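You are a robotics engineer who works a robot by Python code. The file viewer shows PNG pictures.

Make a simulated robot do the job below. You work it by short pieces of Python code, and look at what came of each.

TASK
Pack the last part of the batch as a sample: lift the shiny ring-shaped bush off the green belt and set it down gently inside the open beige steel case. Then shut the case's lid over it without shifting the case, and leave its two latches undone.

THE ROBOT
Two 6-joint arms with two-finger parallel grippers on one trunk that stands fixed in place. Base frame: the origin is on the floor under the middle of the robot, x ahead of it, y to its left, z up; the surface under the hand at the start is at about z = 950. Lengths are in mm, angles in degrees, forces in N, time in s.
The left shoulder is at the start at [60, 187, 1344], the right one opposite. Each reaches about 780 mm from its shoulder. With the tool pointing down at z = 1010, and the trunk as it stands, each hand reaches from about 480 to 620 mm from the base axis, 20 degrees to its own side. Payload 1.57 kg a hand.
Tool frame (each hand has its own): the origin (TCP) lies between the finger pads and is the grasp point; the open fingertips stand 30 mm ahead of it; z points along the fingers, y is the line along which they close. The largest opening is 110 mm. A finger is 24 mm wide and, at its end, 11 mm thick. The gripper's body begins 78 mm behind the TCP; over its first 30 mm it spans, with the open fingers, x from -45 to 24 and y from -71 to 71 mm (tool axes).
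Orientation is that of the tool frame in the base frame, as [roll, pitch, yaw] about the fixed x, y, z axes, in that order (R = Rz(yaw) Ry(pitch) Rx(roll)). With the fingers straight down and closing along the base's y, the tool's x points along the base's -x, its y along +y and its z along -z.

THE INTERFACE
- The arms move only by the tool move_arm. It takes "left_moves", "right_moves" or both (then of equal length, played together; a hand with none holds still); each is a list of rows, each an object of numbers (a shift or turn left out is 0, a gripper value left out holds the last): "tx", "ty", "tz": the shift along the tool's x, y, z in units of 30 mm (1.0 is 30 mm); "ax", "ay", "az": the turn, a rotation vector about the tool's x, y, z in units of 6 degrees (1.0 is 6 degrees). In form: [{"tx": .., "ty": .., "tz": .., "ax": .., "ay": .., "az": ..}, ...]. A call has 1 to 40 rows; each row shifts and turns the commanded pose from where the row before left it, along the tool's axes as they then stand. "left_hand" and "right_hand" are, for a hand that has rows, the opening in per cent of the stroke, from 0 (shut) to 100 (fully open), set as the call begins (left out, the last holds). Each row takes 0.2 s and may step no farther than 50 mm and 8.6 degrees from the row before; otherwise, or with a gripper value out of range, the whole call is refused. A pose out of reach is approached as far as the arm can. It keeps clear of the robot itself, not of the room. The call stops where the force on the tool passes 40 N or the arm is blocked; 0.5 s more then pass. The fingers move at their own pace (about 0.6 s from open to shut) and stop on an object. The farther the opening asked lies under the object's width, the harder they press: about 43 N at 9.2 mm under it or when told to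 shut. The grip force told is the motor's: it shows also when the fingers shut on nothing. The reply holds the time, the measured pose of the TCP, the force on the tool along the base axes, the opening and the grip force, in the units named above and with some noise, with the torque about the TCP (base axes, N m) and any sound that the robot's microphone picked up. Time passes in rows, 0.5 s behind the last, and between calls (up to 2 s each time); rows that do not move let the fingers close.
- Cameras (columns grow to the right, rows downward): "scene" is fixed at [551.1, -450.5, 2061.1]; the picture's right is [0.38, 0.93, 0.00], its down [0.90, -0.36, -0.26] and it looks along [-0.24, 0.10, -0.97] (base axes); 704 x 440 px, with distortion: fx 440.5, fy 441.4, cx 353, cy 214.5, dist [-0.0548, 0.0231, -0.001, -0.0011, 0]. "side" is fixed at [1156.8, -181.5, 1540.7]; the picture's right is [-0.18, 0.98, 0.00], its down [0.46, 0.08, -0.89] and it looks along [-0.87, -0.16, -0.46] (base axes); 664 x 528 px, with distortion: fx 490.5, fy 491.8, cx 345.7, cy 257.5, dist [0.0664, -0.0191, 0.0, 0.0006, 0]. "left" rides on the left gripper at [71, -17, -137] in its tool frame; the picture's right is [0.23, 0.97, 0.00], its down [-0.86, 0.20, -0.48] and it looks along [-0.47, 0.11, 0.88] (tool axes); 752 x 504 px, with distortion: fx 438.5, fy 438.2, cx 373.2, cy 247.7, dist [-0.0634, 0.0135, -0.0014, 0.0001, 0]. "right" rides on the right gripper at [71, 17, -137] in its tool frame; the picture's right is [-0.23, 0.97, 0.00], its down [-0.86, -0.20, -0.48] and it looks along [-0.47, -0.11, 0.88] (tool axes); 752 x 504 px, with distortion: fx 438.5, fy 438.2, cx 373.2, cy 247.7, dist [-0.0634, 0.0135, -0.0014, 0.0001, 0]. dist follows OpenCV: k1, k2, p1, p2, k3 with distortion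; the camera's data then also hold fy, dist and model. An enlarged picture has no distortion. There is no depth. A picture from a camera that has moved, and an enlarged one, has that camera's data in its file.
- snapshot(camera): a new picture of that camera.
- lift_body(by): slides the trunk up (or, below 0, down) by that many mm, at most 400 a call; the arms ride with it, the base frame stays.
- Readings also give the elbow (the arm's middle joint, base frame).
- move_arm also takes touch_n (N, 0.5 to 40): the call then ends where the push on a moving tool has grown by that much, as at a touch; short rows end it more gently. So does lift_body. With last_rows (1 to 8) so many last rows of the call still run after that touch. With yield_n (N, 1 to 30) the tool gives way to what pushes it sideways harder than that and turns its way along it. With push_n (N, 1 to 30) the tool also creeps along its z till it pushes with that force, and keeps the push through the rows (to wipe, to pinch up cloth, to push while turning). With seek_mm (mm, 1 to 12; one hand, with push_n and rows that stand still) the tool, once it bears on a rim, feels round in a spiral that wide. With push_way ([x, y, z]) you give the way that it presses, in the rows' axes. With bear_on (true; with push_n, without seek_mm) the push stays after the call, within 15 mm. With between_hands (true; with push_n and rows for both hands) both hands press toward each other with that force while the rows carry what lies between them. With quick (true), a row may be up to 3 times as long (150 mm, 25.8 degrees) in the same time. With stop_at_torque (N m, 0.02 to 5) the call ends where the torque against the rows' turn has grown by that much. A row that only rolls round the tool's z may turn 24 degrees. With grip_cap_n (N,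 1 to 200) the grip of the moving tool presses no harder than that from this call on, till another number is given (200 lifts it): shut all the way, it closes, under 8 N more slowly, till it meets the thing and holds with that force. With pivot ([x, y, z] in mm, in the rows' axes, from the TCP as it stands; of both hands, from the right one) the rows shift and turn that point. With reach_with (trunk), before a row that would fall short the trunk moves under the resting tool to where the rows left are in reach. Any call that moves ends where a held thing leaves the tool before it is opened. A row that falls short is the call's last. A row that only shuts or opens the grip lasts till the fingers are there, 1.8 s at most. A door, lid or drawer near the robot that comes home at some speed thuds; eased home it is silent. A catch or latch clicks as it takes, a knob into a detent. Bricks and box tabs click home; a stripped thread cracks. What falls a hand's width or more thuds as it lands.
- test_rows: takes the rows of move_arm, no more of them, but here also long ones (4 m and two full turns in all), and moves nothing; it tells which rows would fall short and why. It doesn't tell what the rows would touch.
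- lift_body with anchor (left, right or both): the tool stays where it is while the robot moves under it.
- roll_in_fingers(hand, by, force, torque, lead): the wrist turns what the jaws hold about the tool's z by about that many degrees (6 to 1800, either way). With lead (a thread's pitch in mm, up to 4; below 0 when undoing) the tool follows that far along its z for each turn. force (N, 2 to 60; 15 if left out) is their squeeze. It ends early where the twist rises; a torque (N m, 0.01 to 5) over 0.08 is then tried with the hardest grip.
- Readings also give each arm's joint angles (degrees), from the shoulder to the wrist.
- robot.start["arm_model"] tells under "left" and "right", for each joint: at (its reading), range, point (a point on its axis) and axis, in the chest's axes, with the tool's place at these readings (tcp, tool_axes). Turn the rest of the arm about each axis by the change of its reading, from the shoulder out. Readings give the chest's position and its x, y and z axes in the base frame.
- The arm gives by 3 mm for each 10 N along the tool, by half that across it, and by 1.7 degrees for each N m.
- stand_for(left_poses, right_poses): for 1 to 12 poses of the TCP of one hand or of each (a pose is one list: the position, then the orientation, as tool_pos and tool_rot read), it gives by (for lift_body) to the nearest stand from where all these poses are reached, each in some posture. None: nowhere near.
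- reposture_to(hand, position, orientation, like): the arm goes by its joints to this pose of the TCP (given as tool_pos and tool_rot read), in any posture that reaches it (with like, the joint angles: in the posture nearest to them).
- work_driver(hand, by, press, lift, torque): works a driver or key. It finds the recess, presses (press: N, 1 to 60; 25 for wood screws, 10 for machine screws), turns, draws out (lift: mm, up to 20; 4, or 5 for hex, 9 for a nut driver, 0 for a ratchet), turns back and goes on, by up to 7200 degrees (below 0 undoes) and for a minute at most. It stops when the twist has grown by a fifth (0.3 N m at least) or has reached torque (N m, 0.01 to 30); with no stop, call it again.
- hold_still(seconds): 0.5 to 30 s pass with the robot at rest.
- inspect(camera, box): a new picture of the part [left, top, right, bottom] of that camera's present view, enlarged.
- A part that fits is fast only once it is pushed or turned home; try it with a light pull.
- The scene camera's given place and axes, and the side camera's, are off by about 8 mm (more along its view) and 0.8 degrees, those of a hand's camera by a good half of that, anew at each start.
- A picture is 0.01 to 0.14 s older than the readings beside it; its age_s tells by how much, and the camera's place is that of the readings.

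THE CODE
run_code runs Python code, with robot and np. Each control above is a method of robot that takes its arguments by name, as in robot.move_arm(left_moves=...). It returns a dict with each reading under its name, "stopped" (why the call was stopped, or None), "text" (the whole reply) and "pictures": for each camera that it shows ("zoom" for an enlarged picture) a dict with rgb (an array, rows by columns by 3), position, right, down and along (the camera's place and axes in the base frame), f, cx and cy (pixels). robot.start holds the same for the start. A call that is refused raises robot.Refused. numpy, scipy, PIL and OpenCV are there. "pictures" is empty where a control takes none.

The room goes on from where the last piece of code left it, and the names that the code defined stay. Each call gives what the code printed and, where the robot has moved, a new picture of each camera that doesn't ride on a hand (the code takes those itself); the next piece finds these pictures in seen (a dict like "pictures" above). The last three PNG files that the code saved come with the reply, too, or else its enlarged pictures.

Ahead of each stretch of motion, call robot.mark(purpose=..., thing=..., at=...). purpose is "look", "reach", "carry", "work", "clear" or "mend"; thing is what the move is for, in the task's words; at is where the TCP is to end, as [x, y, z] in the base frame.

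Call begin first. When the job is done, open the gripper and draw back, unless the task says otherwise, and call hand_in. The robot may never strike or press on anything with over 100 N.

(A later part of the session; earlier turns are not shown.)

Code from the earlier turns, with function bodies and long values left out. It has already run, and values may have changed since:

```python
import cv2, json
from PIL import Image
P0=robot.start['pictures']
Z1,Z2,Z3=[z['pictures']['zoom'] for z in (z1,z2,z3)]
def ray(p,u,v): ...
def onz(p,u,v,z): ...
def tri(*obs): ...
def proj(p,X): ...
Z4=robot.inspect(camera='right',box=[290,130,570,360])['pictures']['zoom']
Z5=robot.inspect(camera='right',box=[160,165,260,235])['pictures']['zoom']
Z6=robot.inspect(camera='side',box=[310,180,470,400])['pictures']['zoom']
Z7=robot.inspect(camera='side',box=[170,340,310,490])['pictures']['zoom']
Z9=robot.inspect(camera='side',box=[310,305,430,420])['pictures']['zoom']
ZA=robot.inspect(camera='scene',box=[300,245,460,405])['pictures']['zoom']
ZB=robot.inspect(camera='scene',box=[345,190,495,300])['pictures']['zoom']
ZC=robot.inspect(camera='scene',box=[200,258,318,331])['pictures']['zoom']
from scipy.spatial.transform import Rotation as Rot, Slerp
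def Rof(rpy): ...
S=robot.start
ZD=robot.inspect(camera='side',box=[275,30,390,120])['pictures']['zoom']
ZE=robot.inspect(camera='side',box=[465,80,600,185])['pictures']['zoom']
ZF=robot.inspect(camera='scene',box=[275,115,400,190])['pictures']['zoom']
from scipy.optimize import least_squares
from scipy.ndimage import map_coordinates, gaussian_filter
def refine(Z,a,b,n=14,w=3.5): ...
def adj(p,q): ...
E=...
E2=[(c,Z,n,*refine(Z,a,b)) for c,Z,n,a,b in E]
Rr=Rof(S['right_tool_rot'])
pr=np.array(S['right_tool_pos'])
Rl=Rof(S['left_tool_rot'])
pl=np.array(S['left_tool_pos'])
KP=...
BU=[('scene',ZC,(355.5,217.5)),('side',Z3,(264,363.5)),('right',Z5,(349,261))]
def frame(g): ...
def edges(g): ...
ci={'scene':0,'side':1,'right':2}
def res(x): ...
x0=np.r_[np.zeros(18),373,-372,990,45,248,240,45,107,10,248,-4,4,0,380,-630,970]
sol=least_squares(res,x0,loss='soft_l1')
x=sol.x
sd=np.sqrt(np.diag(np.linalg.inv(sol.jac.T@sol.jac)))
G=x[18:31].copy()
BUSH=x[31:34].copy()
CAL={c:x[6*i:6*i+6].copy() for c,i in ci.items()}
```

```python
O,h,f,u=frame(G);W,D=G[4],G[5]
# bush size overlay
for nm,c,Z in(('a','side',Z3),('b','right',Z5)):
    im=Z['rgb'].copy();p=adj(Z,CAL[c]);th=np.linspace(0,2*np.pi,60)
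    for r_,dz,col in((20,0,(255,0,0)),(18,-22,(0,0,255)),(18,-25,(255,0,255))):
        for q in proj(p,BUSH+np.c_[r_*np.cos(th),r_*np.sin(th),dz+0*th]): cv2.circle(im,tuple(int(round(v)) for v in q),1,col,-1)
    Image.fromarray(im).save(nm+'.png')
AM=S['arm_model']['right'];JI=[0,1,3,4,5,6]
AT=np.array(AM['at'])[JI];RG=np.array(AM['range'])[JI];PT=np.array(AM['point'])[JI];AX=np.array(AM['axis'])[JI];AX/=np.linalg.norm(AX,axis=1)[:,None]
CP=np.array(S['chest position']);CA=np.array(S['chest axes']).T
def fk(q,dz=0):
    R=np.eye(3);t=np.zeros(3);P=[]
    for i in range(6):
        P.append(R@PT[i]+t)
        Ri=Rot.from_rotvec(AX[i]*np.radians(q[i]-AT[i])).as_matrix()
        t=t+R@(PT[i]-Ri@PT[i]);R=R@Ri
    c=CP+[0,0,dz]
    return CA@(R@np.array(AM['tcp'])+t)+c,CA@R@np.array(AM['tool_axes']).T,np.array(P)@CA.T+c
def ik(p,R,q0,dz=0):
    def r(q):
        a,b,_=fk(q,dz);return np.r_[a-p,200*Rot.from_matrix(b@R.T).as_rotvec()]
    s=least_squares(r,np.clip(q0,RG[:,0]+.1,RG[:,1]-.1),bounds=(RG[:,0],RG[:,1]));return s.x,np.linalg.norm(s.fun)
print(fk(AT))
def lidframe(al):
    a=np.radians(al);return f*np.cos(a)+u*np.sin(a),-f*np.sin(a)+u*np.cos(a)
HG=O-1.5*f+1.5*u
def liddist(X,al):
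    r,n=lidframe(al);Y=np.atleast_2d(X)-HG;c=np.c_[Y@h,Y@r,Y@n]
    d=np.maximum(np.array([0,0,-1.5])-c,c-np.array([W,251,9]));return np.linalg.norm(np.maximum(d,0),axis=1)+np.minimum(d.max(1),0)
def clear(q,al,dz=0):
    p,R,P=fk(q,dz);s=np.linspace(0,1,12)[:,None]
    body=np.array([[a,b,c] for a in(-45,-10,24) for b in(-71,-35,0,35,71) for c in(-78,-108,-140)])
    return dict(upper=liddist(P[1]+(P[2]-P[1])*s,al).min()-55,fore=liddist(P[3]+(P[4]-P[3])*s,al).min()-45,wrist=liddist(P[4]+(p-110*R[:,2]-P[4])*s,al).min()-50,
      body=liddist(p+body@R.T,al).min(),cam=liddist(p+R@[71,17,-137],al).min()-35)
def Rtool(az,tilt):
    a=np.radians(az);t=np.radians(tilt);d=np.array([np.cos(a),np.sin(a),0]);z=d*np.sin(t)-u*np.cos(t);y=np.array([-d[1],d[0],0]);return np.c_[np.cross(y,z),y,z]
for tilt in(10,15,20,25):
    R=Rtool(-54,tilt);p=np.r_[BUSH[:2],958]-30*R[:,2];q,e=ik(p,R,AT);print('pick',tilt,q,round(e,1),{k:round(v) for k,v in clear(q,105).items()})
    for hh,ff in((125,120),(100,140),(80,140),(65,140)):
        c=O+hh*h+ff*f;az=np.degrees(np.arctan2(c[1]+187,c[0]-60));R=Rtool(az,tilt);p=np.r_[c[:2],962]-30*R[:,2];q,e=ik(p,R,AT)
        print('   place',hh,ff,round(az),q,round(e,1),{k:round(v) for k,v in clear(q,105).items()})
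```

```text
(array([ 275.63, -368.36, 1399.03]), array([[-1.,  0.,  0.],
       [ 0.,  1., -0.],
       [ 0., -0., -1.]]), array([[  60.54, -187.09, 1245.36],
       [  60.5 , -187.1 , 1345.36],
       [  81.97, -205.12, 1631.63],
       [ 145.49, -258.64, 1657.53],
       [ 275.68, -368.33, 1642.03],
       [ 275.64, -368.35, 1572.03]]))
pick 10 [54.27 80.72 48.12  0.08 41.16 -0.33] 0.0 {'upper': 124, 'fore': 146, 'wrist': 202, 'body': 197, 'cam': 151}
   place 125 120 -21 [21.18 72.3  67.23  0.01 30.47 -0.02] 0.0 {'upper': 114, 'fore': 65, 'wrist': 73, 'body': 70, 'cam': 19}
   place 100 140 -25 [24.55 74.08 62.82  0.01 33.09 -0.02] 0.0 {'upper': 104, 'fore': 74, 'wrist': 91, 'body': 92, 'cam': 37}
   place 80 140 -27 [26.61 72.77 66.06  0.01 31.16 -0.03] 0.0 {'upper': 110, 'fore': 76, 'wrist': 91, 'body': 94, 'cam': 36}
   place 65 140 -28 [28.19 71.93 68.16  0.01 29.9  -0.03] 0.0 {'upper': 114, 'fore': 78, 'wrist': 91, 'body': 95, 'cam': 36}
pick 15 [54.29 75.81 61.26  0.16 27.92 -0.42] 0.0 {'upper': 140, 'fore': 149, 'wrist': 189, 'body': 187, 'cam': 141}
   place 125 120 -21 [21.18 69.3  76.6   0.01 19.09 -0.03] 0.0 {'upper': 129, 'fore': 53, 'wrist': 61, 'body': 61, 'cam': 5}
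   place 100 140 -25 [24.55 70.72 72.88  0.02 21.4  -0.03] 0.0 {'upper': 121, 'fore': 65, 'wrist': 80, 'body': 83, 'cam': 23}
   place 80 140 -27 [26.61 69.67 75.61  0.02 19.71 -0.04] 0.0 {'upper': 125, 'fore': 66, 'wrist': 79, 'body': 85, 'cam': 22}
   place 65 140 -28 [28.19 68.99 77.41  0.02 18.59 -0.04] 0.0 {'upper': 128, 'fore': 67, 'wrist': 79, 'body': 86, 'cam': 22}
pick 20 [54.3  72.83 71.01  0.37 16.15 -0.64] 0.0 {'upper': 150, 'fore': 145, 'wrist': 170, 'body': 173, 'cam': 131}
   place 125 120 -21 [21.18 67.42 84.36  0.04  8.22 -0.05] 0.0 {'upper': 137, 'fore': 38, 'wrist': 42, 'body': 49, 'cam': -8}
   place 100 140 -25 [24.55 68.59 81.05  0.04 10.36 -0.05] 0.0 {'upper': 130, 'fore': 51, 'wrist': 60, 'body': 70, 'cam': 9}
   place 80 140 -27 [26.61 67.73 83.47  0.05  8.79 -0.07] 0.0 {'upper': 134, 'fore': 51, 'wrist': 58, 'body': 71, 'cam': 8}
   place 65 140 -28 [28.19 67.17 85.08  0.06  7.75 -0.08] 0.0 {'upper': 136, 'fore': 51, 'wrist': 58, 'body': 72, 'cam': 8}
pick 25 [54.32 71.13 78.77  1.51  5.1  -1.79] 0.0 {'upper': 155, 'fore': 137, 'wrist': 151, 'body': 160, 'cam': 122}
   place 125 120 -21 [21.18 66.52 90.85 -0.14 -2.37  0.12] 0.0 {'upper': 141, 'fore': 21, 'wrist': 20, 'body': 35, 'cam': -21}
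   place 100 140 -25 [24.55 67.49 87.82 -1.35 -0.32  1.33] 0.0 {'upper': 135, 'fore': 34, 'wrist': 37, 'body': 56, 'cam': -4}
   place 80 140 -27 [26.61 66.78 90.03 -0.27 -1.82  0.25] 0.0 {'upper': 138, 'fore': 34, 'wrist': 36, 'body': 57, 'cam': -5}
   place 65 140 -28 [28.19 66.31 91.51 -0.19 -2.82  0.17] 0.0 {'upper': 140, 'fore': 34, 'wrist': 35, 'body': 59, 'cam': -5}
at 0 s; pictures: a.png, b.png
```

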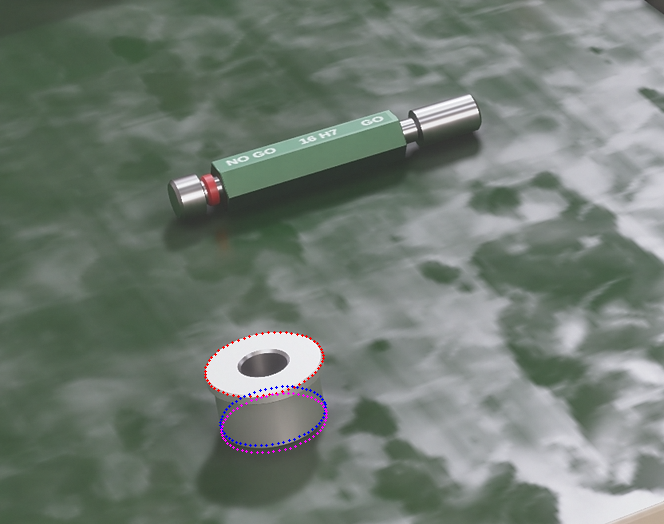

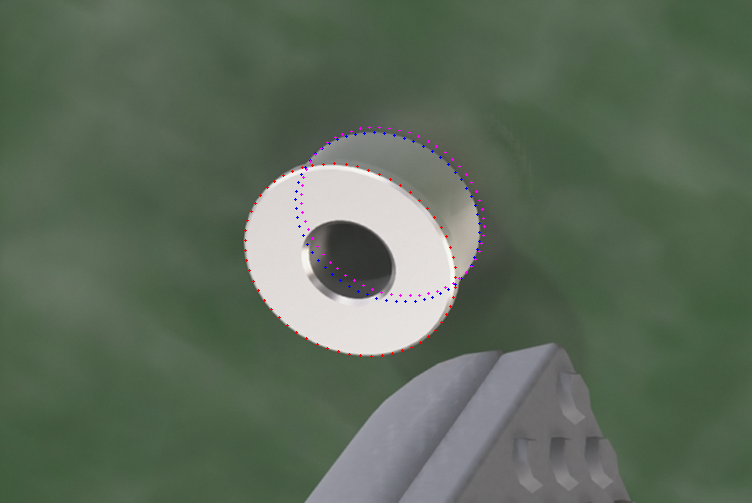

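```python
def pose(r): return np.array(r['right_tool_pos'],float),Rof(r['right_tool_rot'])
def rows_of(p,R,poses):
    out=[]
    for q,Q in poses:
        t=R.T@(q-p)/30;a=np.degrees(Rot.from_matrix(R.T@Q).as_rotvec())/6
        out.append(dict(zip(('tx','ty','tz','ax','ay','az'),map(float,np.r_[t,a]))));p,R=q,Q
    return out
def ease(n,a=.25):
    t=(np.arange(n)+.5)/n;v=np.minimum(1,np.minimum(t,1-t)/a+.1);return np.cumsum(v)/v.sum()
def bez(C,s):
    C=[np.array(c,float) for c in C]
    while len(C)>1:C=[a+(b-a)*s for a,b in zip(C,C[1:])]
    return C[0]
def path(C,R0,R1,n,r0=0.,r1=1.):
    ss=np.linspace(0,1,300);P=np.array([bez(C,s) for s in ss]);L=np.r_[0,np.cumsum(np.linalg.norm(np.diff(P,axis=0),axis=1))];L/=L[-1]
    sl=Slerp([0,1],Rot.from_matrix([R0,R1]))
    return [(bez(C,np.interp(e,L,ss)),sl(np.clip((e-r0)/(r1-r0),0,1)).as_matrix()) for e in ease(n)]
def check(poses,q,al=105,every=1):
    for i,(p,R) in enumerate(poses):
        q,e=ik(p,R,q);a=al[i] if hasattr(al,'__len__') else al
        if i%every==0 or i==len(poses)-1: print(i,p.round(),q.round(),round(e,1),{k:round(v) for k,v in clear(q,a).items()})
    return q
def steps(rows): return max(30*np.linalg.norm([r['tx'],r['ty'],r['tz']]) for r in rows),max(6*np.linalg.norm([r['ax'],r['ay'],r['az']]) for r in rows)
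def show(r):
    print({k:v for k,v in r.items() if k.startswith('right') or k in('stopped','time','chest position')})
    print([l for l in r['text'].split('\n') if not l.startswith(('left_','right_','time','chest','trunk'))])
RP=Rtool(-50,10)
GP=BUSH+[0,0,-2]-15*RP[:,2]   # flange 15 mm behind the fingertips
PRE=GP-65*RP[:,2]
p0,R0=pose(S)
pa=path([p0,[335,-560,1290],PRE-90*RP[:,2],PRE],R0,RP,18,0,.85)
q=check(pa+[(GP,RP)],AT,every=2);ra=rows_of(p0,R0,pa);print(steps(ra))
print(robot.test_rows(right_moves=rows_of(p0,R0,pa+[(GP,RP)]))['text'])
def Rlid(al,phi,beta):
    r,n=lidframe(al);ph=np.radians(phi);b=np.radians(beta)
    y=n*np.cos(ph)+h*np.sin(ph);z=(h*np.cos(ph)-n*np.sin(ph))*np.cos(b)-r*np.sin(b);return np.c_[np.cross(y,z),y,z]
als=np.linspace(105,0,15);pl_=[]
for al in als:
    R=Rlid(al,np.interp(al,[0,65,105],[45,0,0]),np.interp(al,[0,105],[-20,45]));r,n=lidframe(al)
    pl_.append((HG+200*r+8*R[:,1],R))
for q0 in([60,20,120,100,50,0],[60,20,120,-100,50,0]): check(pl_,np.array(q0,float),als,2);print()
```

```text
0 [ 278. -376. 1393.] [ 41.   0.  96.   0.  84. -40.] 0.0 {'upper': 258, 'fore': 363, 'wrist': 227, 'body': 238, 'cam': 285}
2 [ 287. -405. 1376.] [ 44.   5.  95.   0.  80. -39.] 0.0 {'upper': 258, 'fore': 349, 'wrist': 215, 'body': 221, 'cam': 267}
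4 [ 302. -451. 1342.] [ 48.  13.  92.   1.  73. -35.] 0.0 {'upper': 258, 'fore': 325, 'wrist': 199, 'body': 192, 'cam': 237}
6 [ 318. -497. 1301.] [ 51.  22.  88.   1.  66. -30.] 0.0 {'upper': 257, 'fore': 302, 'wrist': 189, 'body': 167, 'cam': 207}
8 [ 333. -538. 1254.] [ 53.  31.  84.   2.  59. -24.] 0.0 {'upper': 249, 'fore': 278, 'wrist': 187, 'body': 159, 'cam': 182}
10 [ 347. -572. 1203.] [ 54.  41.  79.   2.  53. -17.] 0.0 {'upper': 235, 'fore': 253, 'wrist': 193, 'body': 172, 'cam': 164}
12 [ 359. -599. 1146.] [ 55.  51.  73.   1.  47. -10.] 0.0 {'upper': 214, 'fore': 226, 'wrist': 204, 'body': 192, 'cam': 158}
14 [ 368. -616. 1090.] [55. 61. 66.  1. 43. -6.] 0.0 {'upper': 188, 'fore': 200, 'wrist': 209, 'body': 200, 'cam': 160}
16 [ 373. -623. 1056.] [55. 67. 61.  1. 42. -6.] 0.0 {'upper': 169, 'fore': 184, 'wrist': 209, 'body': 200, 'cam': 160}
18 [ 381. -633.  986.] [55. 82. 46.  1. 42. -5.] 0.0 {'upper': 122, 'fore': 146, 'wrist': 205, 'body': 195, 'cam': 157}
(np.float64(31.809586875287035), np.float64(4.174301114497019))
every row is in reach
0 [ 327. -335. 1182.] [  63.   27.  133.   66.   50. -172.] 12.0 {'upper': 256, 'fore': 167, 'wrist': 33, 'body': 46, 'cam': 112}
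2 [ 364. -371. 1191.] [  63.   41.  110.   57.   67. -150.] 0.0 {'upper': 280, 'fore': 172, 'wrist': 40, 'body': 48, 'cam': 119}
4 [ 401. -408. 1186.] [  62.   59.   82.   55.   84. -128.] 0.0 {'upper': 268, 'fore': 180, 'wrist': 49, 'body': 55, 'cam': 120}
6 [ 436. -442. 1168.] [  62.   76.   57.   62.   95. -106.] 0.0 {'upper': 257, 'fore': 185, 'wrist': 55, 'body': 63, 'cam': 117}
8 [ 467. -472. 1138.] [ 62.  83.  50.  70.  89. -89.] 0.0 {'upper': 290, 'fore': 194, 'wrist': 57, 'body': 69, 'cam': 109}
10 [ 492. -494. 1097.] [ 61.  85.  51.  74.  77. -77.] 0.0 {'upper': 313, 'fore': 194, 'wrist': 56, 'body': 74, 'cam': 98}
12 [ 508. -509. 1049.] [ 58.  85.  54.  75.  63. -67.] 0.0 {'upper': 319, 'fore': 189, 'wrist': 53, 'body': 67, 'cam': 83}
14 [ 515. -514.  997.] [ 54.  87.  53.  71.  49. -54.] 0.0 {'upper': 304, 'fore': 177, 'wrist': 47, 'body': 59, 'cam': 65}

0 [ 327. -335. 1182.] [  63.   27.  133.   66.   50. -172.] 12.0 {'upper': 256, 'fore': 167, 'wrist': 33, 'body': 46, 'cam': 112}
2 [ 364. -371. 1191.] [  63.   41.  110.   57.   67. -150.] 0.0 {'upper': 280, 'fore': 172, 'wrist': 40, 'body': 48, 'cam': 119}
4 [ 401. -408. 1186.] [  62.   59.   82.   55.   84. -128.] 0.0 {'upper': 268, 'fore': 180, 'wrist': 49, 'body': 55, 'cam': 120}
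6 [ 436. -442. 1168.] [  62.   76.   57.   62.   95. -106.] 0.0 {'upper': 257, 'fore': 185, 'wrist': 55, 'body': 63, 'cam': 117}
8 [ 467. -472. 1138.] [ 62.  83.  50.  70.  89. -89.] 0.0 {'upper': 290, 'fore': 194, 'wrist': 57, 'body': 69, 'cam': 109}
10 [ 492. -494. 1097.] [ 61.  85.  51.  74.  77. -77.] 0.0 {'upper': 313, 'fore': 194, 'wrist': 56, 'body': 74, 'cam': 98}
12 [ 508. -509. 1049.] [ 58.  85.  54.  75.  63. -67.] 0.0 {'upper': 319, 'fore': 189, 'wrist': 53, 'body': 67, 'cam': 83}
14 [ 515. -514.  997.] [ 54.  87.  53.  71.  49. -54.] 0.0 {'upper': 304, 'fore': 177, 'wrist': 47, 'body': 59, 'cam': 65}
at 0 s; pictures: scene, side
```

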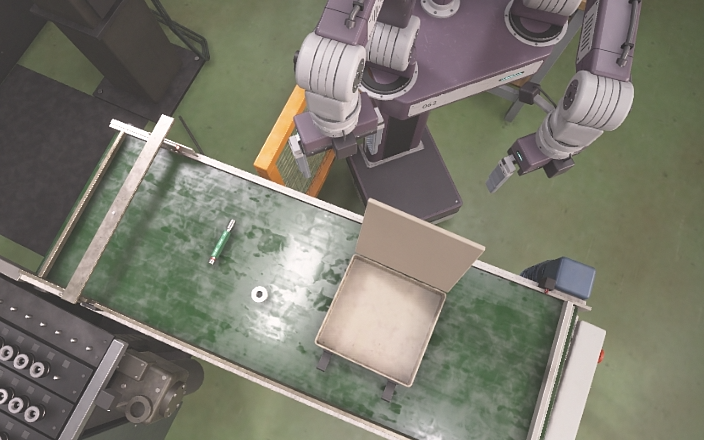

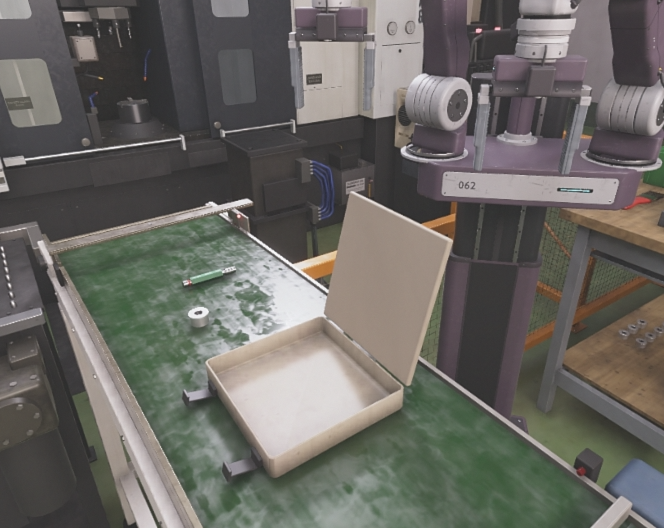

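```python
robot.mark(purpose='reach',thing='shiny ring-shaped bush',at=[float(v) for v in GP.round()])
r1=robot.move_arm(right_moves=ra,right_hand=62);show(r1)
print(PRE,Rot.from_matrix(RP).as_euler('xyz',degrees=True),r1['pictures'].keys())
H1=robot.snapshot(camera='right')['pictures']['right'];Image.fromarray(H1['rgb']).save('h1.png')
print(proj(H1,BUSH))
Y1=robot.inspect(camera='side',box=[140,240,255,335])['pictures']['zoom']
im=Y1['rgb'].copy();p,R=pose(r1);g=r1['right_finger_gap']/2
for s in(-1,1):
    for xx in(-12,12):
        for y in(g,g+11): cv2.circle(im,tuple(int(round(a)) for a in proj(adj(Y1,CAL['side']),p+R@[xx,s*y,30])),1,(255,0,0),-1)
Image.fromarray(im).save('y1.png')
```

```text
{'stopped': None, 'time': 4.8, 'right_tool_pos': [371.4, -623.0, 1050.8], 'right_tool_rot': [-179.7, 10.0, 130.0], 'right_wrist_force': [-0.9, -0.1, -0.2], 'right_moment': [-0.02, -0.01, -0.01], 'right_finger_gap': 68.6, 'right_grip_force': 0.2, 'right_joint angles': [54.6, 66.7, 0.0, 62.8, 0.8, 40.4, -5.2], 'right_elbow': [222.0, -411.5, 1428.2], "right joints allow a turn about the tool's z of": [170.0, -160.0], 'chest position': [0.6, -3.0, 1344.0]}
["right joints allow a turn about the tool's z of: [170.0, -160.0]"]
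[ 373.73 -623.93 1049.67] [180.  10. 130.] dict_keys([])
[375.99 176.01]
at 5 s; pictures: scene, side, h1.png, y1.png
```

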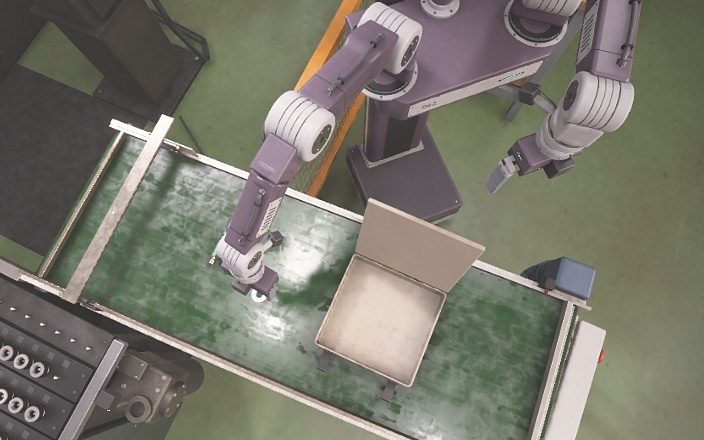

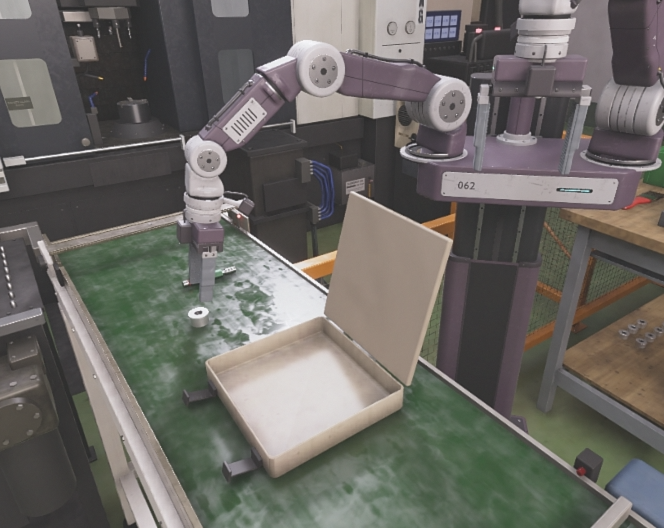

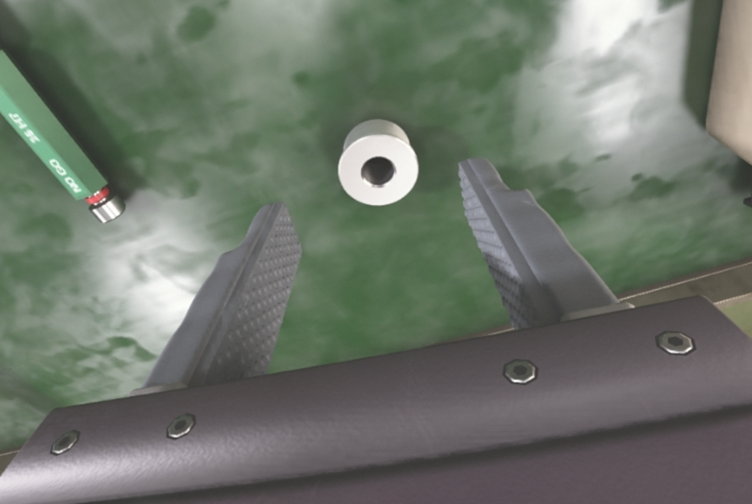

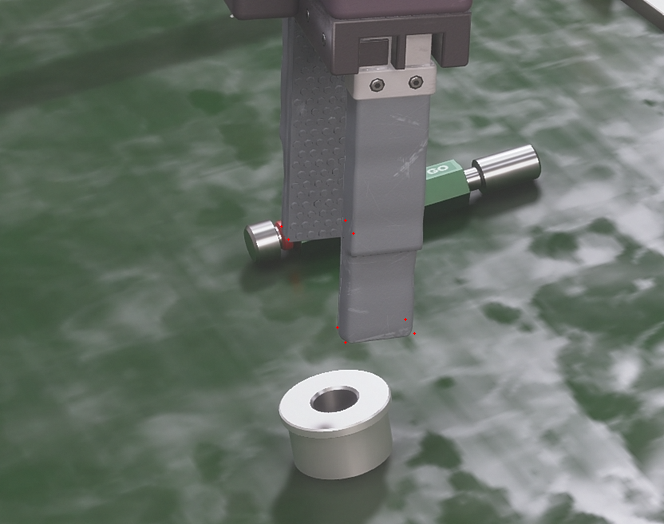

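```python
HC=np.r_[Rr.T@CAL['right'][:3],Rr.T@CAL['right'][3:]]
def hadj(Z,R): return adj(Z,np.r_[R@HC[:3],R@HC[3:]])
p,R=pose(r1);Hc=hadj(H1,R)
print(HC,proj(Hc,BUSH),proj(Hc,p+R@[12,-34.3,30]),proj(Hc,p+R@[12,34.3,30]))
print(onz(Hc,378,171,BUSH[2]),tri((Hc,378,171),(adj(Z3,CAL['side']),264,363.5)))
```

```text
[-2.83 -3.19  7.04  0.19 -0.28  0.19] [382.41 171.57] [287.42 199.19] [460.68 160.78]
[ 380.54 -635.23  972.89] (array([ 380.87, -635.73,  971.63]), [np.float64(0.088592533965684), np.float64(0.08859253396556852)])
at 5 s; pictures: none, as the robot has not moved
```

```python
BUSH=np.array([381,-635.5,972.]);GP=BUSH+[0,0,-2]-17*RP[:,2]
p,R=pose(r1)
robot.mark(purpose='reach',thing='shiny ring-shaped bush',at=[float(v) for v in GP.round()])
r2=robot.move_arm(right_moves=rows_of(p,R,path([p,GP],R,RP,6)));show(r2);print(GP)
if r2['stopped'] is None and np.linalg.norm(pose(r2)[0]-GP)<5:
    r3=robot.move_arm(right_moves=[{}],right_hand=0,grip_cap_n=25);show(r3)
H2=robot.snapshot(camera='right')['pictures']['right'];Image.fromarray(H2['rgb']).save('h2.png')
Y2=robot.inspect(camera='side',box=[140,255,255,350])['pictures']['zoom'];Image.fromarray(Y2['rgb']).save('y2.png')
```

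```text
{'stopped': None, 'time': 6.4, 'right_tool_pos': [381.1, -632.5, 987.3], 'right_tool_rot': [-180.0, 10.1, 130.0], 'right_wrist_force': [0.0, -0.9, -0.1], 'right_moment': [0.01, 0.03, 0.0], 'right_finger_gap': 68.6, 'right_grip_force': 0.0, 'right_joint angles': [54.6, 80.0, 0.0, 49.0, 1.2, 40.8, -5.4], 'right_elbow': [224.5, -423.6, 1360.7], "right joints allow a turn about the tool's z of": [170.0, -160.0], 'chest position': [0.9, -3.1, 1344.0]}
["right joints allow a turn about the tool's z of: [170.0, -160.0]"]
[ 379.1  -633.24  986.74]
{'stopped': None, 'time': 8.0, 'right_tool_pos': [381.5, -632.8, 987.0], 'right_tool_rot': [179.9, 9.9, 130.0], 'right_wrist_force': [0.5, 0.3, 0.5], 'right_mean force': [-0.14, 0.23, -0.03], 'right_moment': [0.02, -0.04, 0.01], 'right_finger_gap': 39.5, 'right_grip_force': 25.7, 'right_joint angles': [54.7, 80.4, 0.0, 48.1, 1.4, 41.5, -5.6], 'right_elbow': [224.8, -419.8, 1360.8], "right joints allow a turn about the tool's z of": [170.0, -160.0], 'chest position': [0.9, -3.3, 1344.0]}
["right joints allow a turn about the tool's z of: [170.0, -160.0]"]
at 8 s; pictures: scene, side, h2.png, y2.png
```

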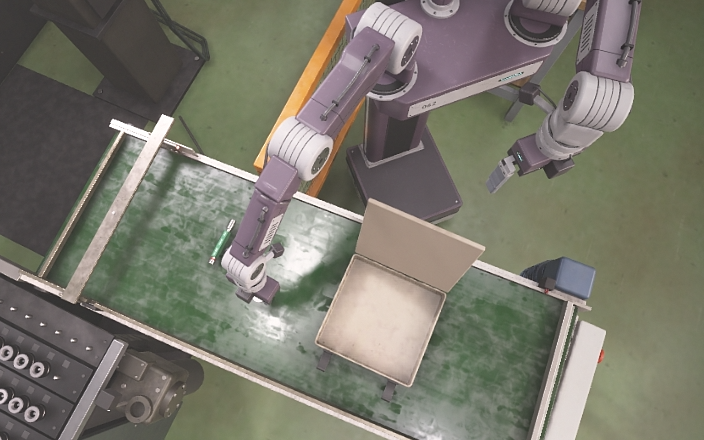

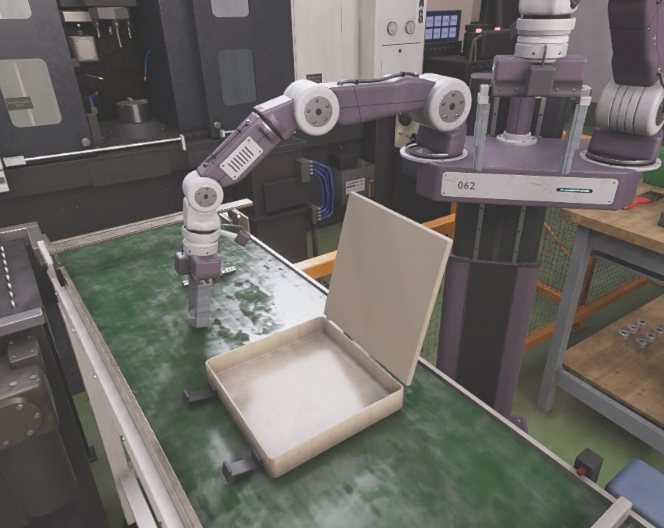

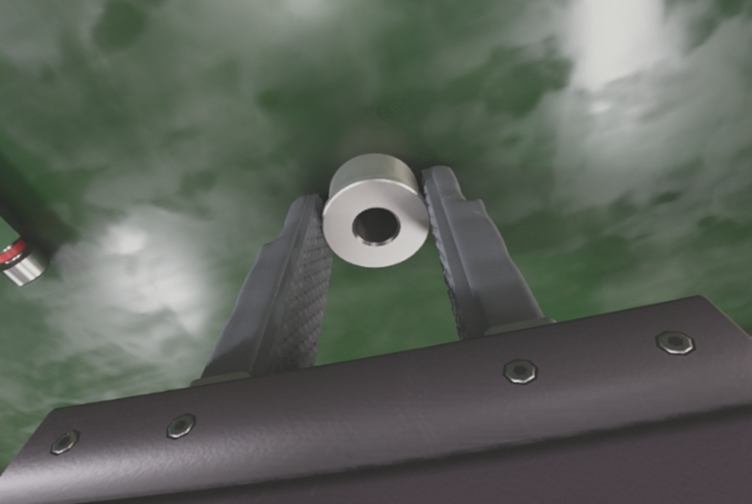

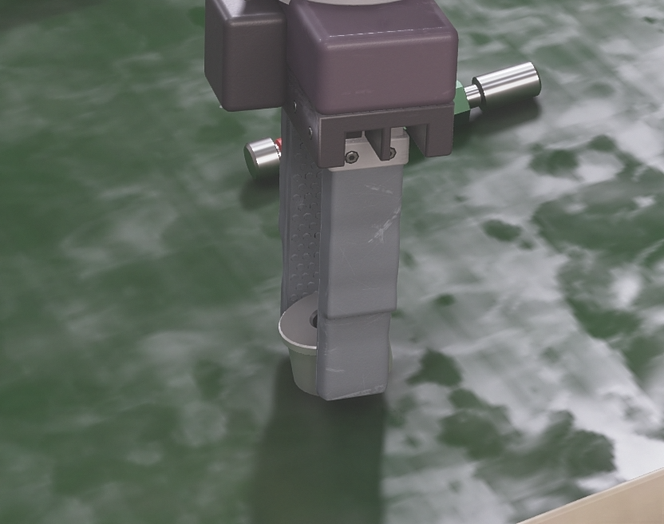

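```python
def apply(p,R,rows):
    for r in rows:
        p=p+R@(30*np.array([r.get(k,0) for k in('tx','ty','tz')]));R=R@Rot.from_rotvec(np.radians(6*np.array([r.get(k,0) for k in('ax','ay','az')]))).as_matrix()
    return p,R
CMD=(np.array([381.0,-632.8,987.0]),RP.copy())
RQ=Rtool(-24,10);c=O+110*h+142*f
PL=np.r_[c[:2]-17*RQ[:2,2],1000.]
pb=path([CMD[0],CMD[0]+115*u,PL+105*u,PL],CMD[1],RQ,17,.12,.8)
q=check(pb,np.array(r3['right_joint angles'])[JI]);rb=rows_of(*CMD,pb);print(steps(rb))
print([(round((p-O)@h),round(p[2]-37.5-O[2])) for p,_ in pb])
print(robot.test_rows(right_moves=rows_of(*CMD,pb+[(PL-15*u,RQ)]))['text'])
```

```text
0 [ 381. -633.  993.] [55. 81. 47.  1. 42. -5.] 0.0 {'upper': 126, 'fore': 149, 'wrist': 206, 'body': 197, 'cam': 158}
1 [ 382. -631. 1005.] [54. 78. 49.  1. 42. -5.] 0.0 {'upper': 132, 'fore': 154, 'wrist': 207, 'body': 198, 'cam': 158}
2 [ 387. -625. 1022.] [54. 75. 53.  1. 42. -4.] 0.0 {'upper': 142, 'fore': 161, 'wrist': 205, 'body': 198, 'cam': 155}
3 [ 396. -611. 1040.] [52. 71. 57.  1. 42. -4.] 0.0 {'upper': 151, 'fore': 165, 'wrist': 197, 'body': 191, 'cam': 146}
4 [ 409. -593. 1055.] [50. 67. 62.  1. 41. -5.] 0.0 {'upper': 159, 'fore': 164, 'wrist': 185, 'body': 181, 'cam': 134}
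5 [ 424. -573. 1065.] [47. 65. 65.  1. 41. -5.] 0.0 {'upper': 164, 'fore': 160, 'wrist': 172, 'body': 171, 'cam': 120}
6 [ 439. -551. 1071.] [44. 63. 67.  1. 40. -6.] 0.0 {'upper': 166, 'fore': 155, 'wrist': 160, 'body': 163, 'cam': 107}
7 [ 454. -530. 1075.] [41. 61. 69.  1. 39. -5.] 0.0 {'upper': 167, 'fore': 149, 'wrist': 149, 'body': 156, 'cam': 95}
8 [ 469. -508. 1076.] [38. 61. 70.  1. 39. -5.] 0.0 {'upper': 166, 'fore': 142, 'wrist': 140, 'body': 149, 'cam': 85}
9 [ 485. -486. 1075.] [36. 61. 70.  1. 39. -5.] 0.0 {'upper': 164, 'fore': 136, 'wrist': 133, 'body': 141, 'cam': 78}
10 [ 500. -464. 1070.] [33. 62. 70.  1. 38. -5.] 0.0 {'upper': 159, 'fore': 130, 'wrist': 128, 'body': 133, 'cam': 73}
11 [ 515. -443. 1062.] [30. 63. 69.  1. 38. -5.] 0.0 {'upper': 153, 'fore': 123, 'wrist': 122, 'body': 124, 'cam': 68}
12 [ 529. -424. 1050.] [27. 65. 67.  1. 38. -4.] 0.0 {'upper': 143, 'fore': 113, 'wrist': 115, 'body': 115, 'cam': 61}
13 [ 539. -409. 1034.] [25. 69. 64.  0. 37. -1.] 0.0 {'upper': 131, 'fore': 100, 'wrist': 108, 'body': 108, 'cam': 54}
14 [ 544. -402. 1018.] [24. 71. 62. -0. 37.  0.] 0.0 {'upper': 118, 'fore': 89, 'wrist': 103, 'body': 103, 'cam': 48}
15 [ 546. -400. 1006.] [24. 73. 61. -0. 36.  0.] 0.0 {'upper': 108, 'fore': 81, 'wrist': 99, 'body': 99, 'cam': 45}
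16 [ 546. -399. 1000.] [24. 74. 60. -0. 36.  1.] 0.0 {'upper': 103, 'fore': 78, 'wrist': 98, 'body': 97, 'cam': 43}
(np.float64(26.816517428892162), np.float64(2.818733738074595))
[(-173, -34), (-170, -22), (-163, -6), (-147, 13), (-125, 27), (-100, 38), (-75, 44), (-48, 48), (-22, 49), (4, 47), (30, 43), (56, 35), (79, 23), (97, 7), (106, -9), (109, -21), (109, -27)]
every row is in reach
at 8 s; pictures: scene, side
```

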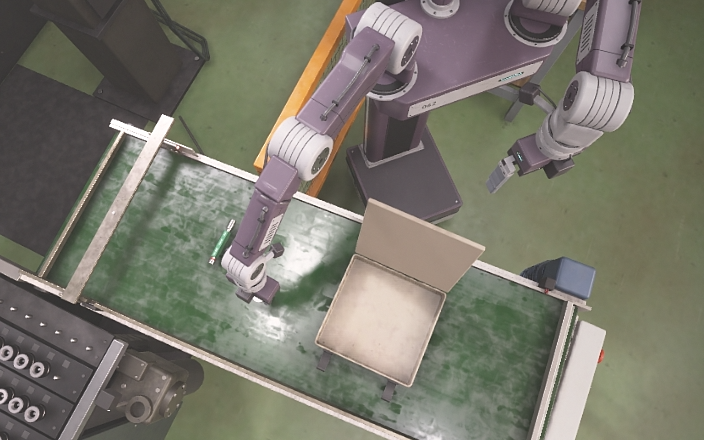

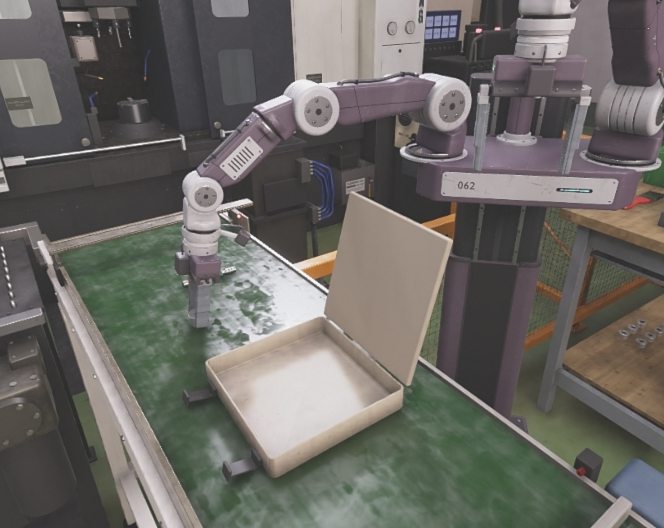

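```python
robot.mark(purpose='carry',thing='shiny ring-shaped bush into the open beige steel case',at=[float(round(PL[0])),float(round(PL[1])),990.])
r4=robot.move_arm(right_moves=rb);show(r4);CMD=pb[-1];print(PL)
H3=robot.snapshot(camera='right')['pictures']['right'];Image.fromarray(H3['rgb']).save('h3.png')
Y3=robot.inspect(camera='side',box=[230,320,350,415])['pictures']['zoom'];Image.fromarray(Y3['rgb']).save('y3.png')
```

```text
{'stopped': None, 'time': 11.8, 'right_tool_pos': [545.9, -398.9, 1002.6], 'right_tool_rot': [179.8, 10.2, 156.2], 'right_wrist_force': [-0.3, 0.1, -0.7], 'right_moment': [0.0, 0.0, 0.01], 'right_finger_gap': 39.5, 'right_grip_force': 26.2, 'right_joint angles': [23.6, 72.7, 0.0, 62.4, 0.4, 34.7, -0.1], 'right_elbow': [315.5, -300.0, 1394.2], "right joints allow a turn about the tool's z of": [170.0, -170.0], 'chest position': [2.7, -1.6, 1342.7]}
["right joints allow a turn about the tool's z of: [170.0, -170.0]"]
[ 545.98 -399.3  1000.  ]
at 12 s; pictures: scene, side, h3.png, y3.png
```

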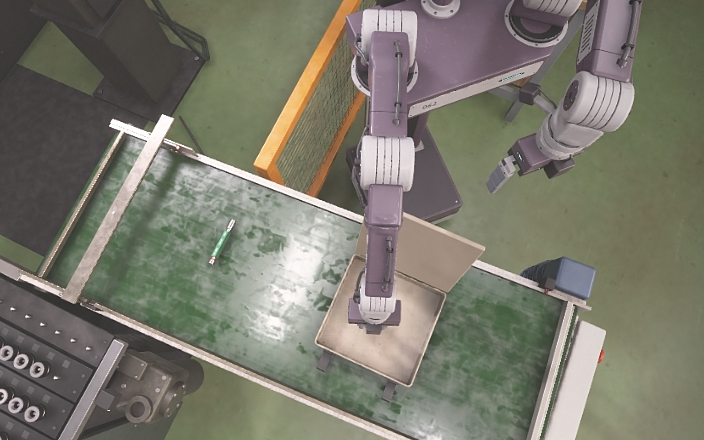

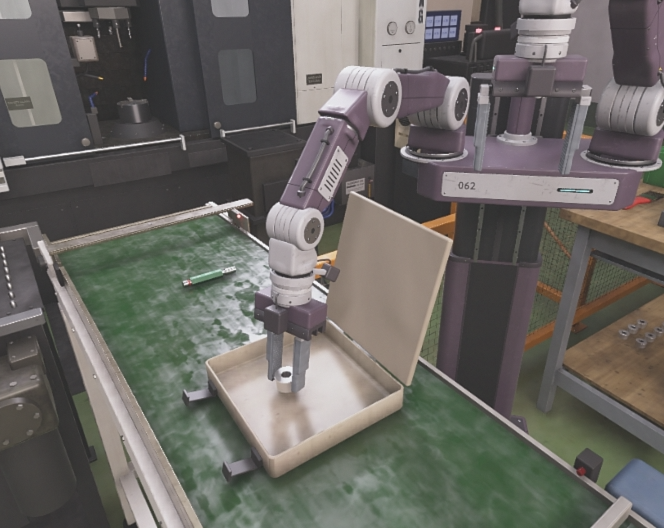

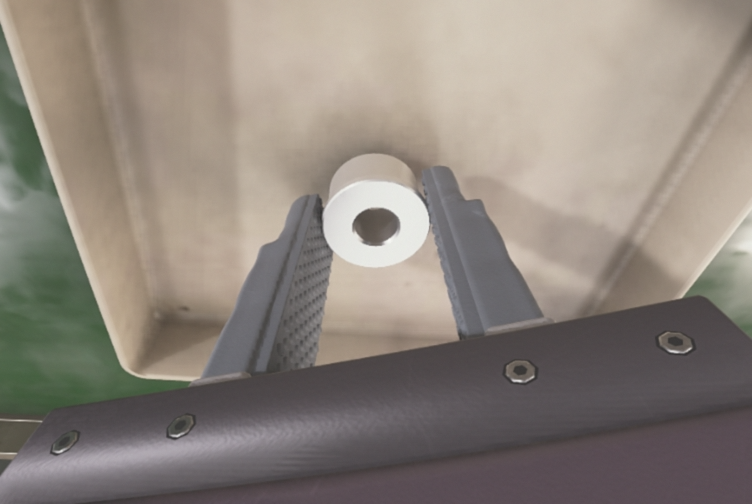

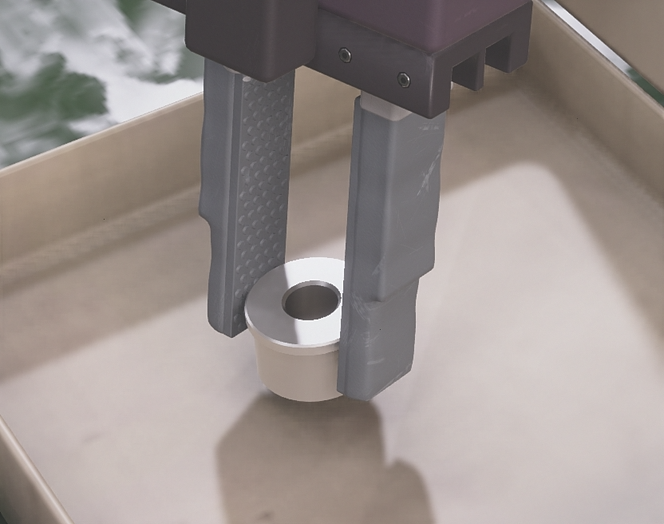

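```python
dz=np.cumsum([2,2.5,2.5,2]+[1.2]*8)
r5=robot.move_arm(right_moves=rows_of(*CMD,[(CMD[0]-d*u,CMD[1]) for d in dz]),touch_n=2.5);show(r5)
Y4=robot.inspect(camera='side',box=[230,320,350,415])['pictures']['zoom'];Image.fromarray(Y4['rgb']).save('y4.png')
```

```text
{'stopped': "stopped in row 8 (right hand): the force on the tool changed by as much as was asked; the commanded pose now lies on the row's line, as far along as the tool got", 'time': 13.8, 'right_tool_pos': [544.6, -398.3, 989.8], 'right_tool_rot': [179.8, 10.1, 156.2], 'right_wrist_force': [0.6, 0.0, -1.8], 'right_moment': [0.04, 0.02, -0.03], 'right_finger_gap': 39.5, 'right_grip_force': 25.9, 'right_joint angles': [23.7, 74.5, 0.0, 61.0, 0.5, 34.3, -0.3], 'right_elbow': [320.7, -302.4, 1387.9], "right joints allow a turn about the tool's z of": [170.0, -170.0], 'chest position': [2.9, -1.7, 1342.6]}
["right joints allow a turn about the tool's z of: [170.0, -170.0]", "stopped in row 8 (right hand): the force on the tool changed by as much as was asked; the commanded pose now lies on the row's line, as far along as the tool got"]
at 14 s; pictures: scene, side, y4.png
```

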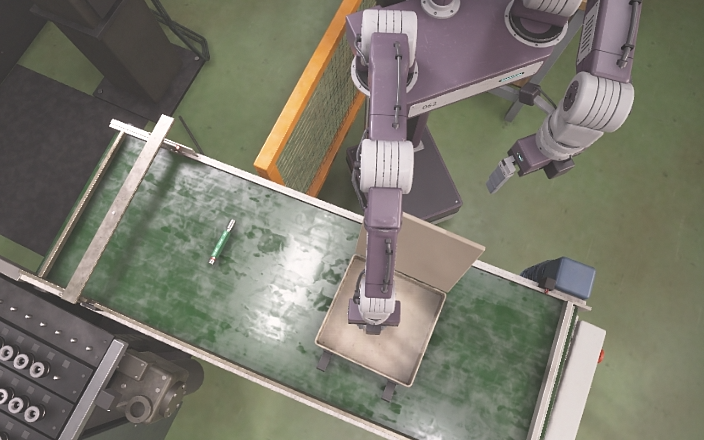

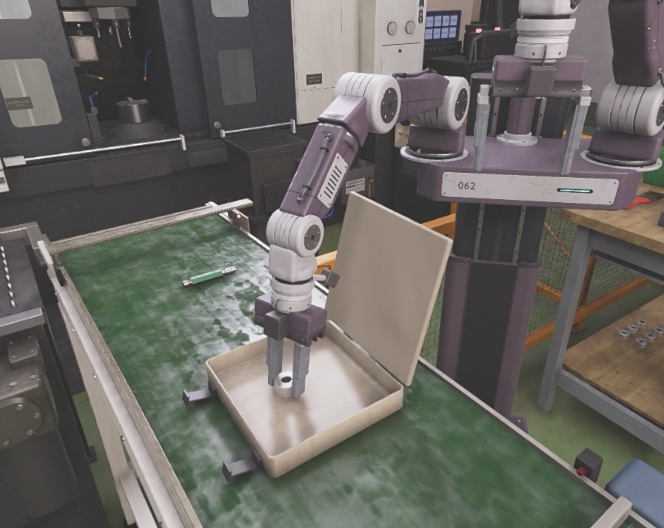

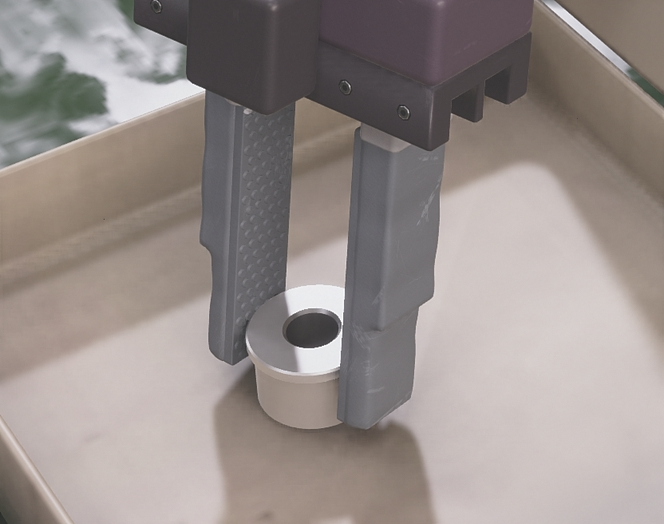

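```python
CMD=(np.array([545.3,-398.6,989.3]),RQ.copy())
# fence rail height
sc=adj(P0['scene'],CAL['scene']);si=adj(P0['side'],CAL['side'])
for z in(700,800,850,900,1000): print(z,onz(sc,283,120,z),proj(si,onz(sc,283,120,z)))
RHO=200
def fork(al,phi,beta,d,g):
    R=Rlid(al,phi,beta);r,n=lidframe(al);E_=HG+RHO*r-1.5*n
    return E_+(d-30)*R[:,2]+g/2*R[:,1],R
def fingers(p,R,g): return p+np.array([[a,s*(g/2+b),c] for a in(-12,0,12) for s in(-1,1) for b in(0,11) for c in(30,10,-10,-40,-70)])@R.T
B0=22
ENG=fork(105,0,B0,28,16);PRE2=(ENG[0]-62*ENG[1][:,2],ENG[1])
pc=path([CMD[0],CMD[0]+170*u,[420,-580,1130],PRE2[0]-110*ENG[1][:,2]+25*f,PRE2[0]],CMD[1],ENG[1],26,.1,.95)
q=check(pc+[ENG],np.array(r5['right_joint angles'])[JI],every=2);rc=rows_of(*CMD,pc);print(steps(rc))
print([round(liddist(fingers(p,R,62),105).min()) for p,R in pc])
print([(round((p-O)@h),round((p-O)@f),round(fingers(p,R,62)[:,2].min())) for p,R in pc[:12]])
bet=lambda al:np.interp(al,[7,60,105],[-22,3,B0])
a2=105-45*ease(14);pd_=[fork(a,0,bet(a),28,16) for a in a2];q=check(pd_,q,a2,3);print(steps(rows_of(*ENG,pd_)))
e3=ease(18);a3=60-52*e3;pe=[fork(a,45*e,bet(a),28-11*e,44) for a,e in zip(a3,e3)];q=check(pe,q,a3,3);print(steps(rows_of(*pd_[-1],pe)))
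print(robot.test_rows(right_moves=rows_of(*CMD,pc[1::2]+[ENG]+pd_[1::2]+pe[1::2]))['text'])
```

```text
700 [-194.24 -423.46  700.  ] [349.61 290.42]
800 [-139.55 -425.37  800.  ] [345.93 271.66]
850 [-112.21 -426.32  850.  ] [343.92 261.38]
900 [ -84.87 -427.28  900.  ] [341.77 250.42]
1000 [ -30.19 -429.19 1000.  ] [337.01 226.15]
0 [ 545. -399.  993.] [24. 75. 60. -0. 35.  1.] 0.0 {'upper': 99, 'fore': 74, 'wrist': 95, 'body': 95, 'cam': 40}
2 [ 544. -400. 1012.] [24. 72. 62. -0. 36.  0.] 0.0 {'upper': 114, 'fore': 85, 'wrist': 100, 'body': 100, 'cam': 45}
4 [ 539. -406. 1043.] [25. 66. 68.  2. 35. -4.] 0.0 {'upper': 141, 'fore': 103, 'wrist': 107, 'body': 106, 'cam': 52}
6 [ 523. -423. 1080.] [ 30.  56.  82.  16.  26. -29.] 0.0 {'upper': 179, 'fore': 115, 'wrist': 109, 'body': 104, 'cam': 53}
8 [ 496. -444. 1109.] [ 38.  49.  92.  42.  23. -67.] 0.0 {'upper': 205, 'fore': 118, 'wrist': 102, 'body': 93, 'cam': 55}
10 [ 462. -463. 1132.] [  47.   45.   99.   62.   30. -102.] 0.0 {'upper': 222, 'fore': 135, 'wrist': 102, 'body': 80, 'cam': 81}
12 [ 424. -476. 1152.] [  57.   43.  103.   68.   40. -123.] 0.0 {'upper': 233, 'fore': 168, 'wrist': 109, 'body': 80, 'cam': 121}
14 [ 382. -480. 1170.] [  66.   43.  105.   67.   52. -137.] 0.0 {'upper': 241, 'fore': 208, 'wrist': 124, 'body': 92, 'cam': 162}
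16 [ 341. -475. 1186.] [  74.   43.  105.   63.   63. -148.] 0.0 {'upper': 247, 'fore': 245, 'wrist': 140, 'body': 107, 'cam': 195}
18 [ 303. -456. 1202.] [  81.   44.  106.   58.   73. -159.] 0.0 {'upper': 251, 'fore': 273, 'wrist': 151, 'body': 136, 'cam': 216}
20 [ 276. -424. 1212.] [  85.   44.  109.   53.   79. -170.] 0.0 {'upper': 253, 'fore': 281, 'wrist': 150, 'body': 154, 'cam': 217}
22 [ 273. -393. 1212.] [  83.   45.  110.   51.   82. -172.] 14.5 {'upper': 252, 'fore': 269, 'wrist': 134, 'body': 146, 'cam': 200}
24 [ 280. -377. 1207.] [  81.   44.  113.   52.   80. -172.] 20.0 {'upper': 251, 'fore': 253, 'wrist': 118, 'body': 129, 'cam': 185}
26 [ 327. -337. 1183.] [  70.   46.  117.   60.   74. -172.] 31.3 {'upper': 241, 'fore': 189, 'wrist': 56, 'body': 66, 'cam': 125}
(np.float64(22.574264940819514), np.float64(5.362528973823876))
[111, 112, 114, 117, 120, 123, 127, 126, 123, 119, 113, 109, 105, 100, 92, 87, 80, 73, 69, 67, 64, 58, 51, 45, 39, 35]
[(109, 138, 962), (109, 138, 969), (107, 139, 980), (105, 139, 994), (99, 139, 1011), (89, 140, 1029), (76, 140, 1046), (60, 138, 1061), (42, 136, 1075), (24, 131, 1087), (5, 125, 1098), (-14, 117, 1109)]
0 [ 329. -339. 1184.] [  70.   46.  116.   60.   75. -172.] 27.5 {'upper': 242, 'fore': 189, 'wrist': 56, 'body': 65, 'cam': 124}
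3 [ 352. -362. 1191.] [  70.   53.  109.   63.   80. -168.] 0.0 {'upper': 252, 'fore': 190, 'wrist': 57, 'body': 65, 'cam': 120}
6 [ 382. -392. 1191.] [  67.   62.   92.   63.   89. -148.] 0.0 {'upper': 252, 'fore': 191, 'wrist': 59, 'body': 69, 'cam': 117}
9 [ 411. -421. 1182.] [  66.   73.   73.   67.   97. -128.] 0.0 {'upper': 243, 'fore': 191, 'wrist': 61, 'body': 74, 'cam': 113}
12 [ 433. -443. 1169.] [  65.   83.   56.   72.  102. -112.] 0.0 {'upper': 243, 'fore': 192, 'wrist': 62, 'body': 77, 'cam': 109}
13 [ 435. -445. 1168.] [  64.   84.   54.   72.  102. -110.] 0.0 {'upper': 243, 'fore': 192, 'wrist': 62, 'body': 78, 'cam': 108}
(np.float64(14.10813390169828), np.float64(4.372330401074793))
0 [ 428. -438. 1174.] [  65.   80.   61.   72.  101. -113.] 0.0 {'upper': 257, 'fore': 196, 'wrist': 63, 'body': 79, 'cam': 110}
3 [ 444. -453. 1162.] [  65.   80.   63.   76.   95. -107.] 0.0 {'upper': 282, 'fore': 200, 'wrist': 63, 'body': 81, 'cam': 106}
6 [ 466. -473. 1139.] [  64.   79.   68.   82.   85. -101.] 0.0 {'upper': 318, 'fore': 200, 'wrist': 63, 'body': 79, 'cam': 100}
9 [ 484. -489. 1110.] [ 62.  77.  73.  87.  73. -95.] 0.0 {'upper': 346, 'fore': 197, 'wrist': 62, 'body': 77, 'cam': 93}
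12 [ 499. -500. 1078.] [ 59.  75.  76.  91.  60. -89.] 0.0 {'upper': 362, 'fore': 193, 'wrist': 61, 'body': 74, 'cam': 85}
15 [ 507. -506. 1048.] [ 55.  75.  76.  91.  49. -83.] 0.0 {'upper': 362, 'fore': 188, 'wrist': 59, 'body': 71, 'cam': 78}
17 [ 509. -506. 1041.] [ 54.  75.  76.  90.  46. -81.] 0.0 {'upper': 360, 'fore': 186, 'wrist': 58, 'body': 70, 'cam': 76}
(np.float64(12.544105910114478), np.float64(4.9045327403816135))
right hand would fall short: row 11, 12, 13, 14, 15 (row 11: joint 6 at its end (1 is at the shoulder); short by 5.0 mm and 1.0 degrees; another posture of the arm reaches the last pose; with reach_with the robot looks for a place from which the rows are in reach)
at 14 s; pictures: scene, side
```

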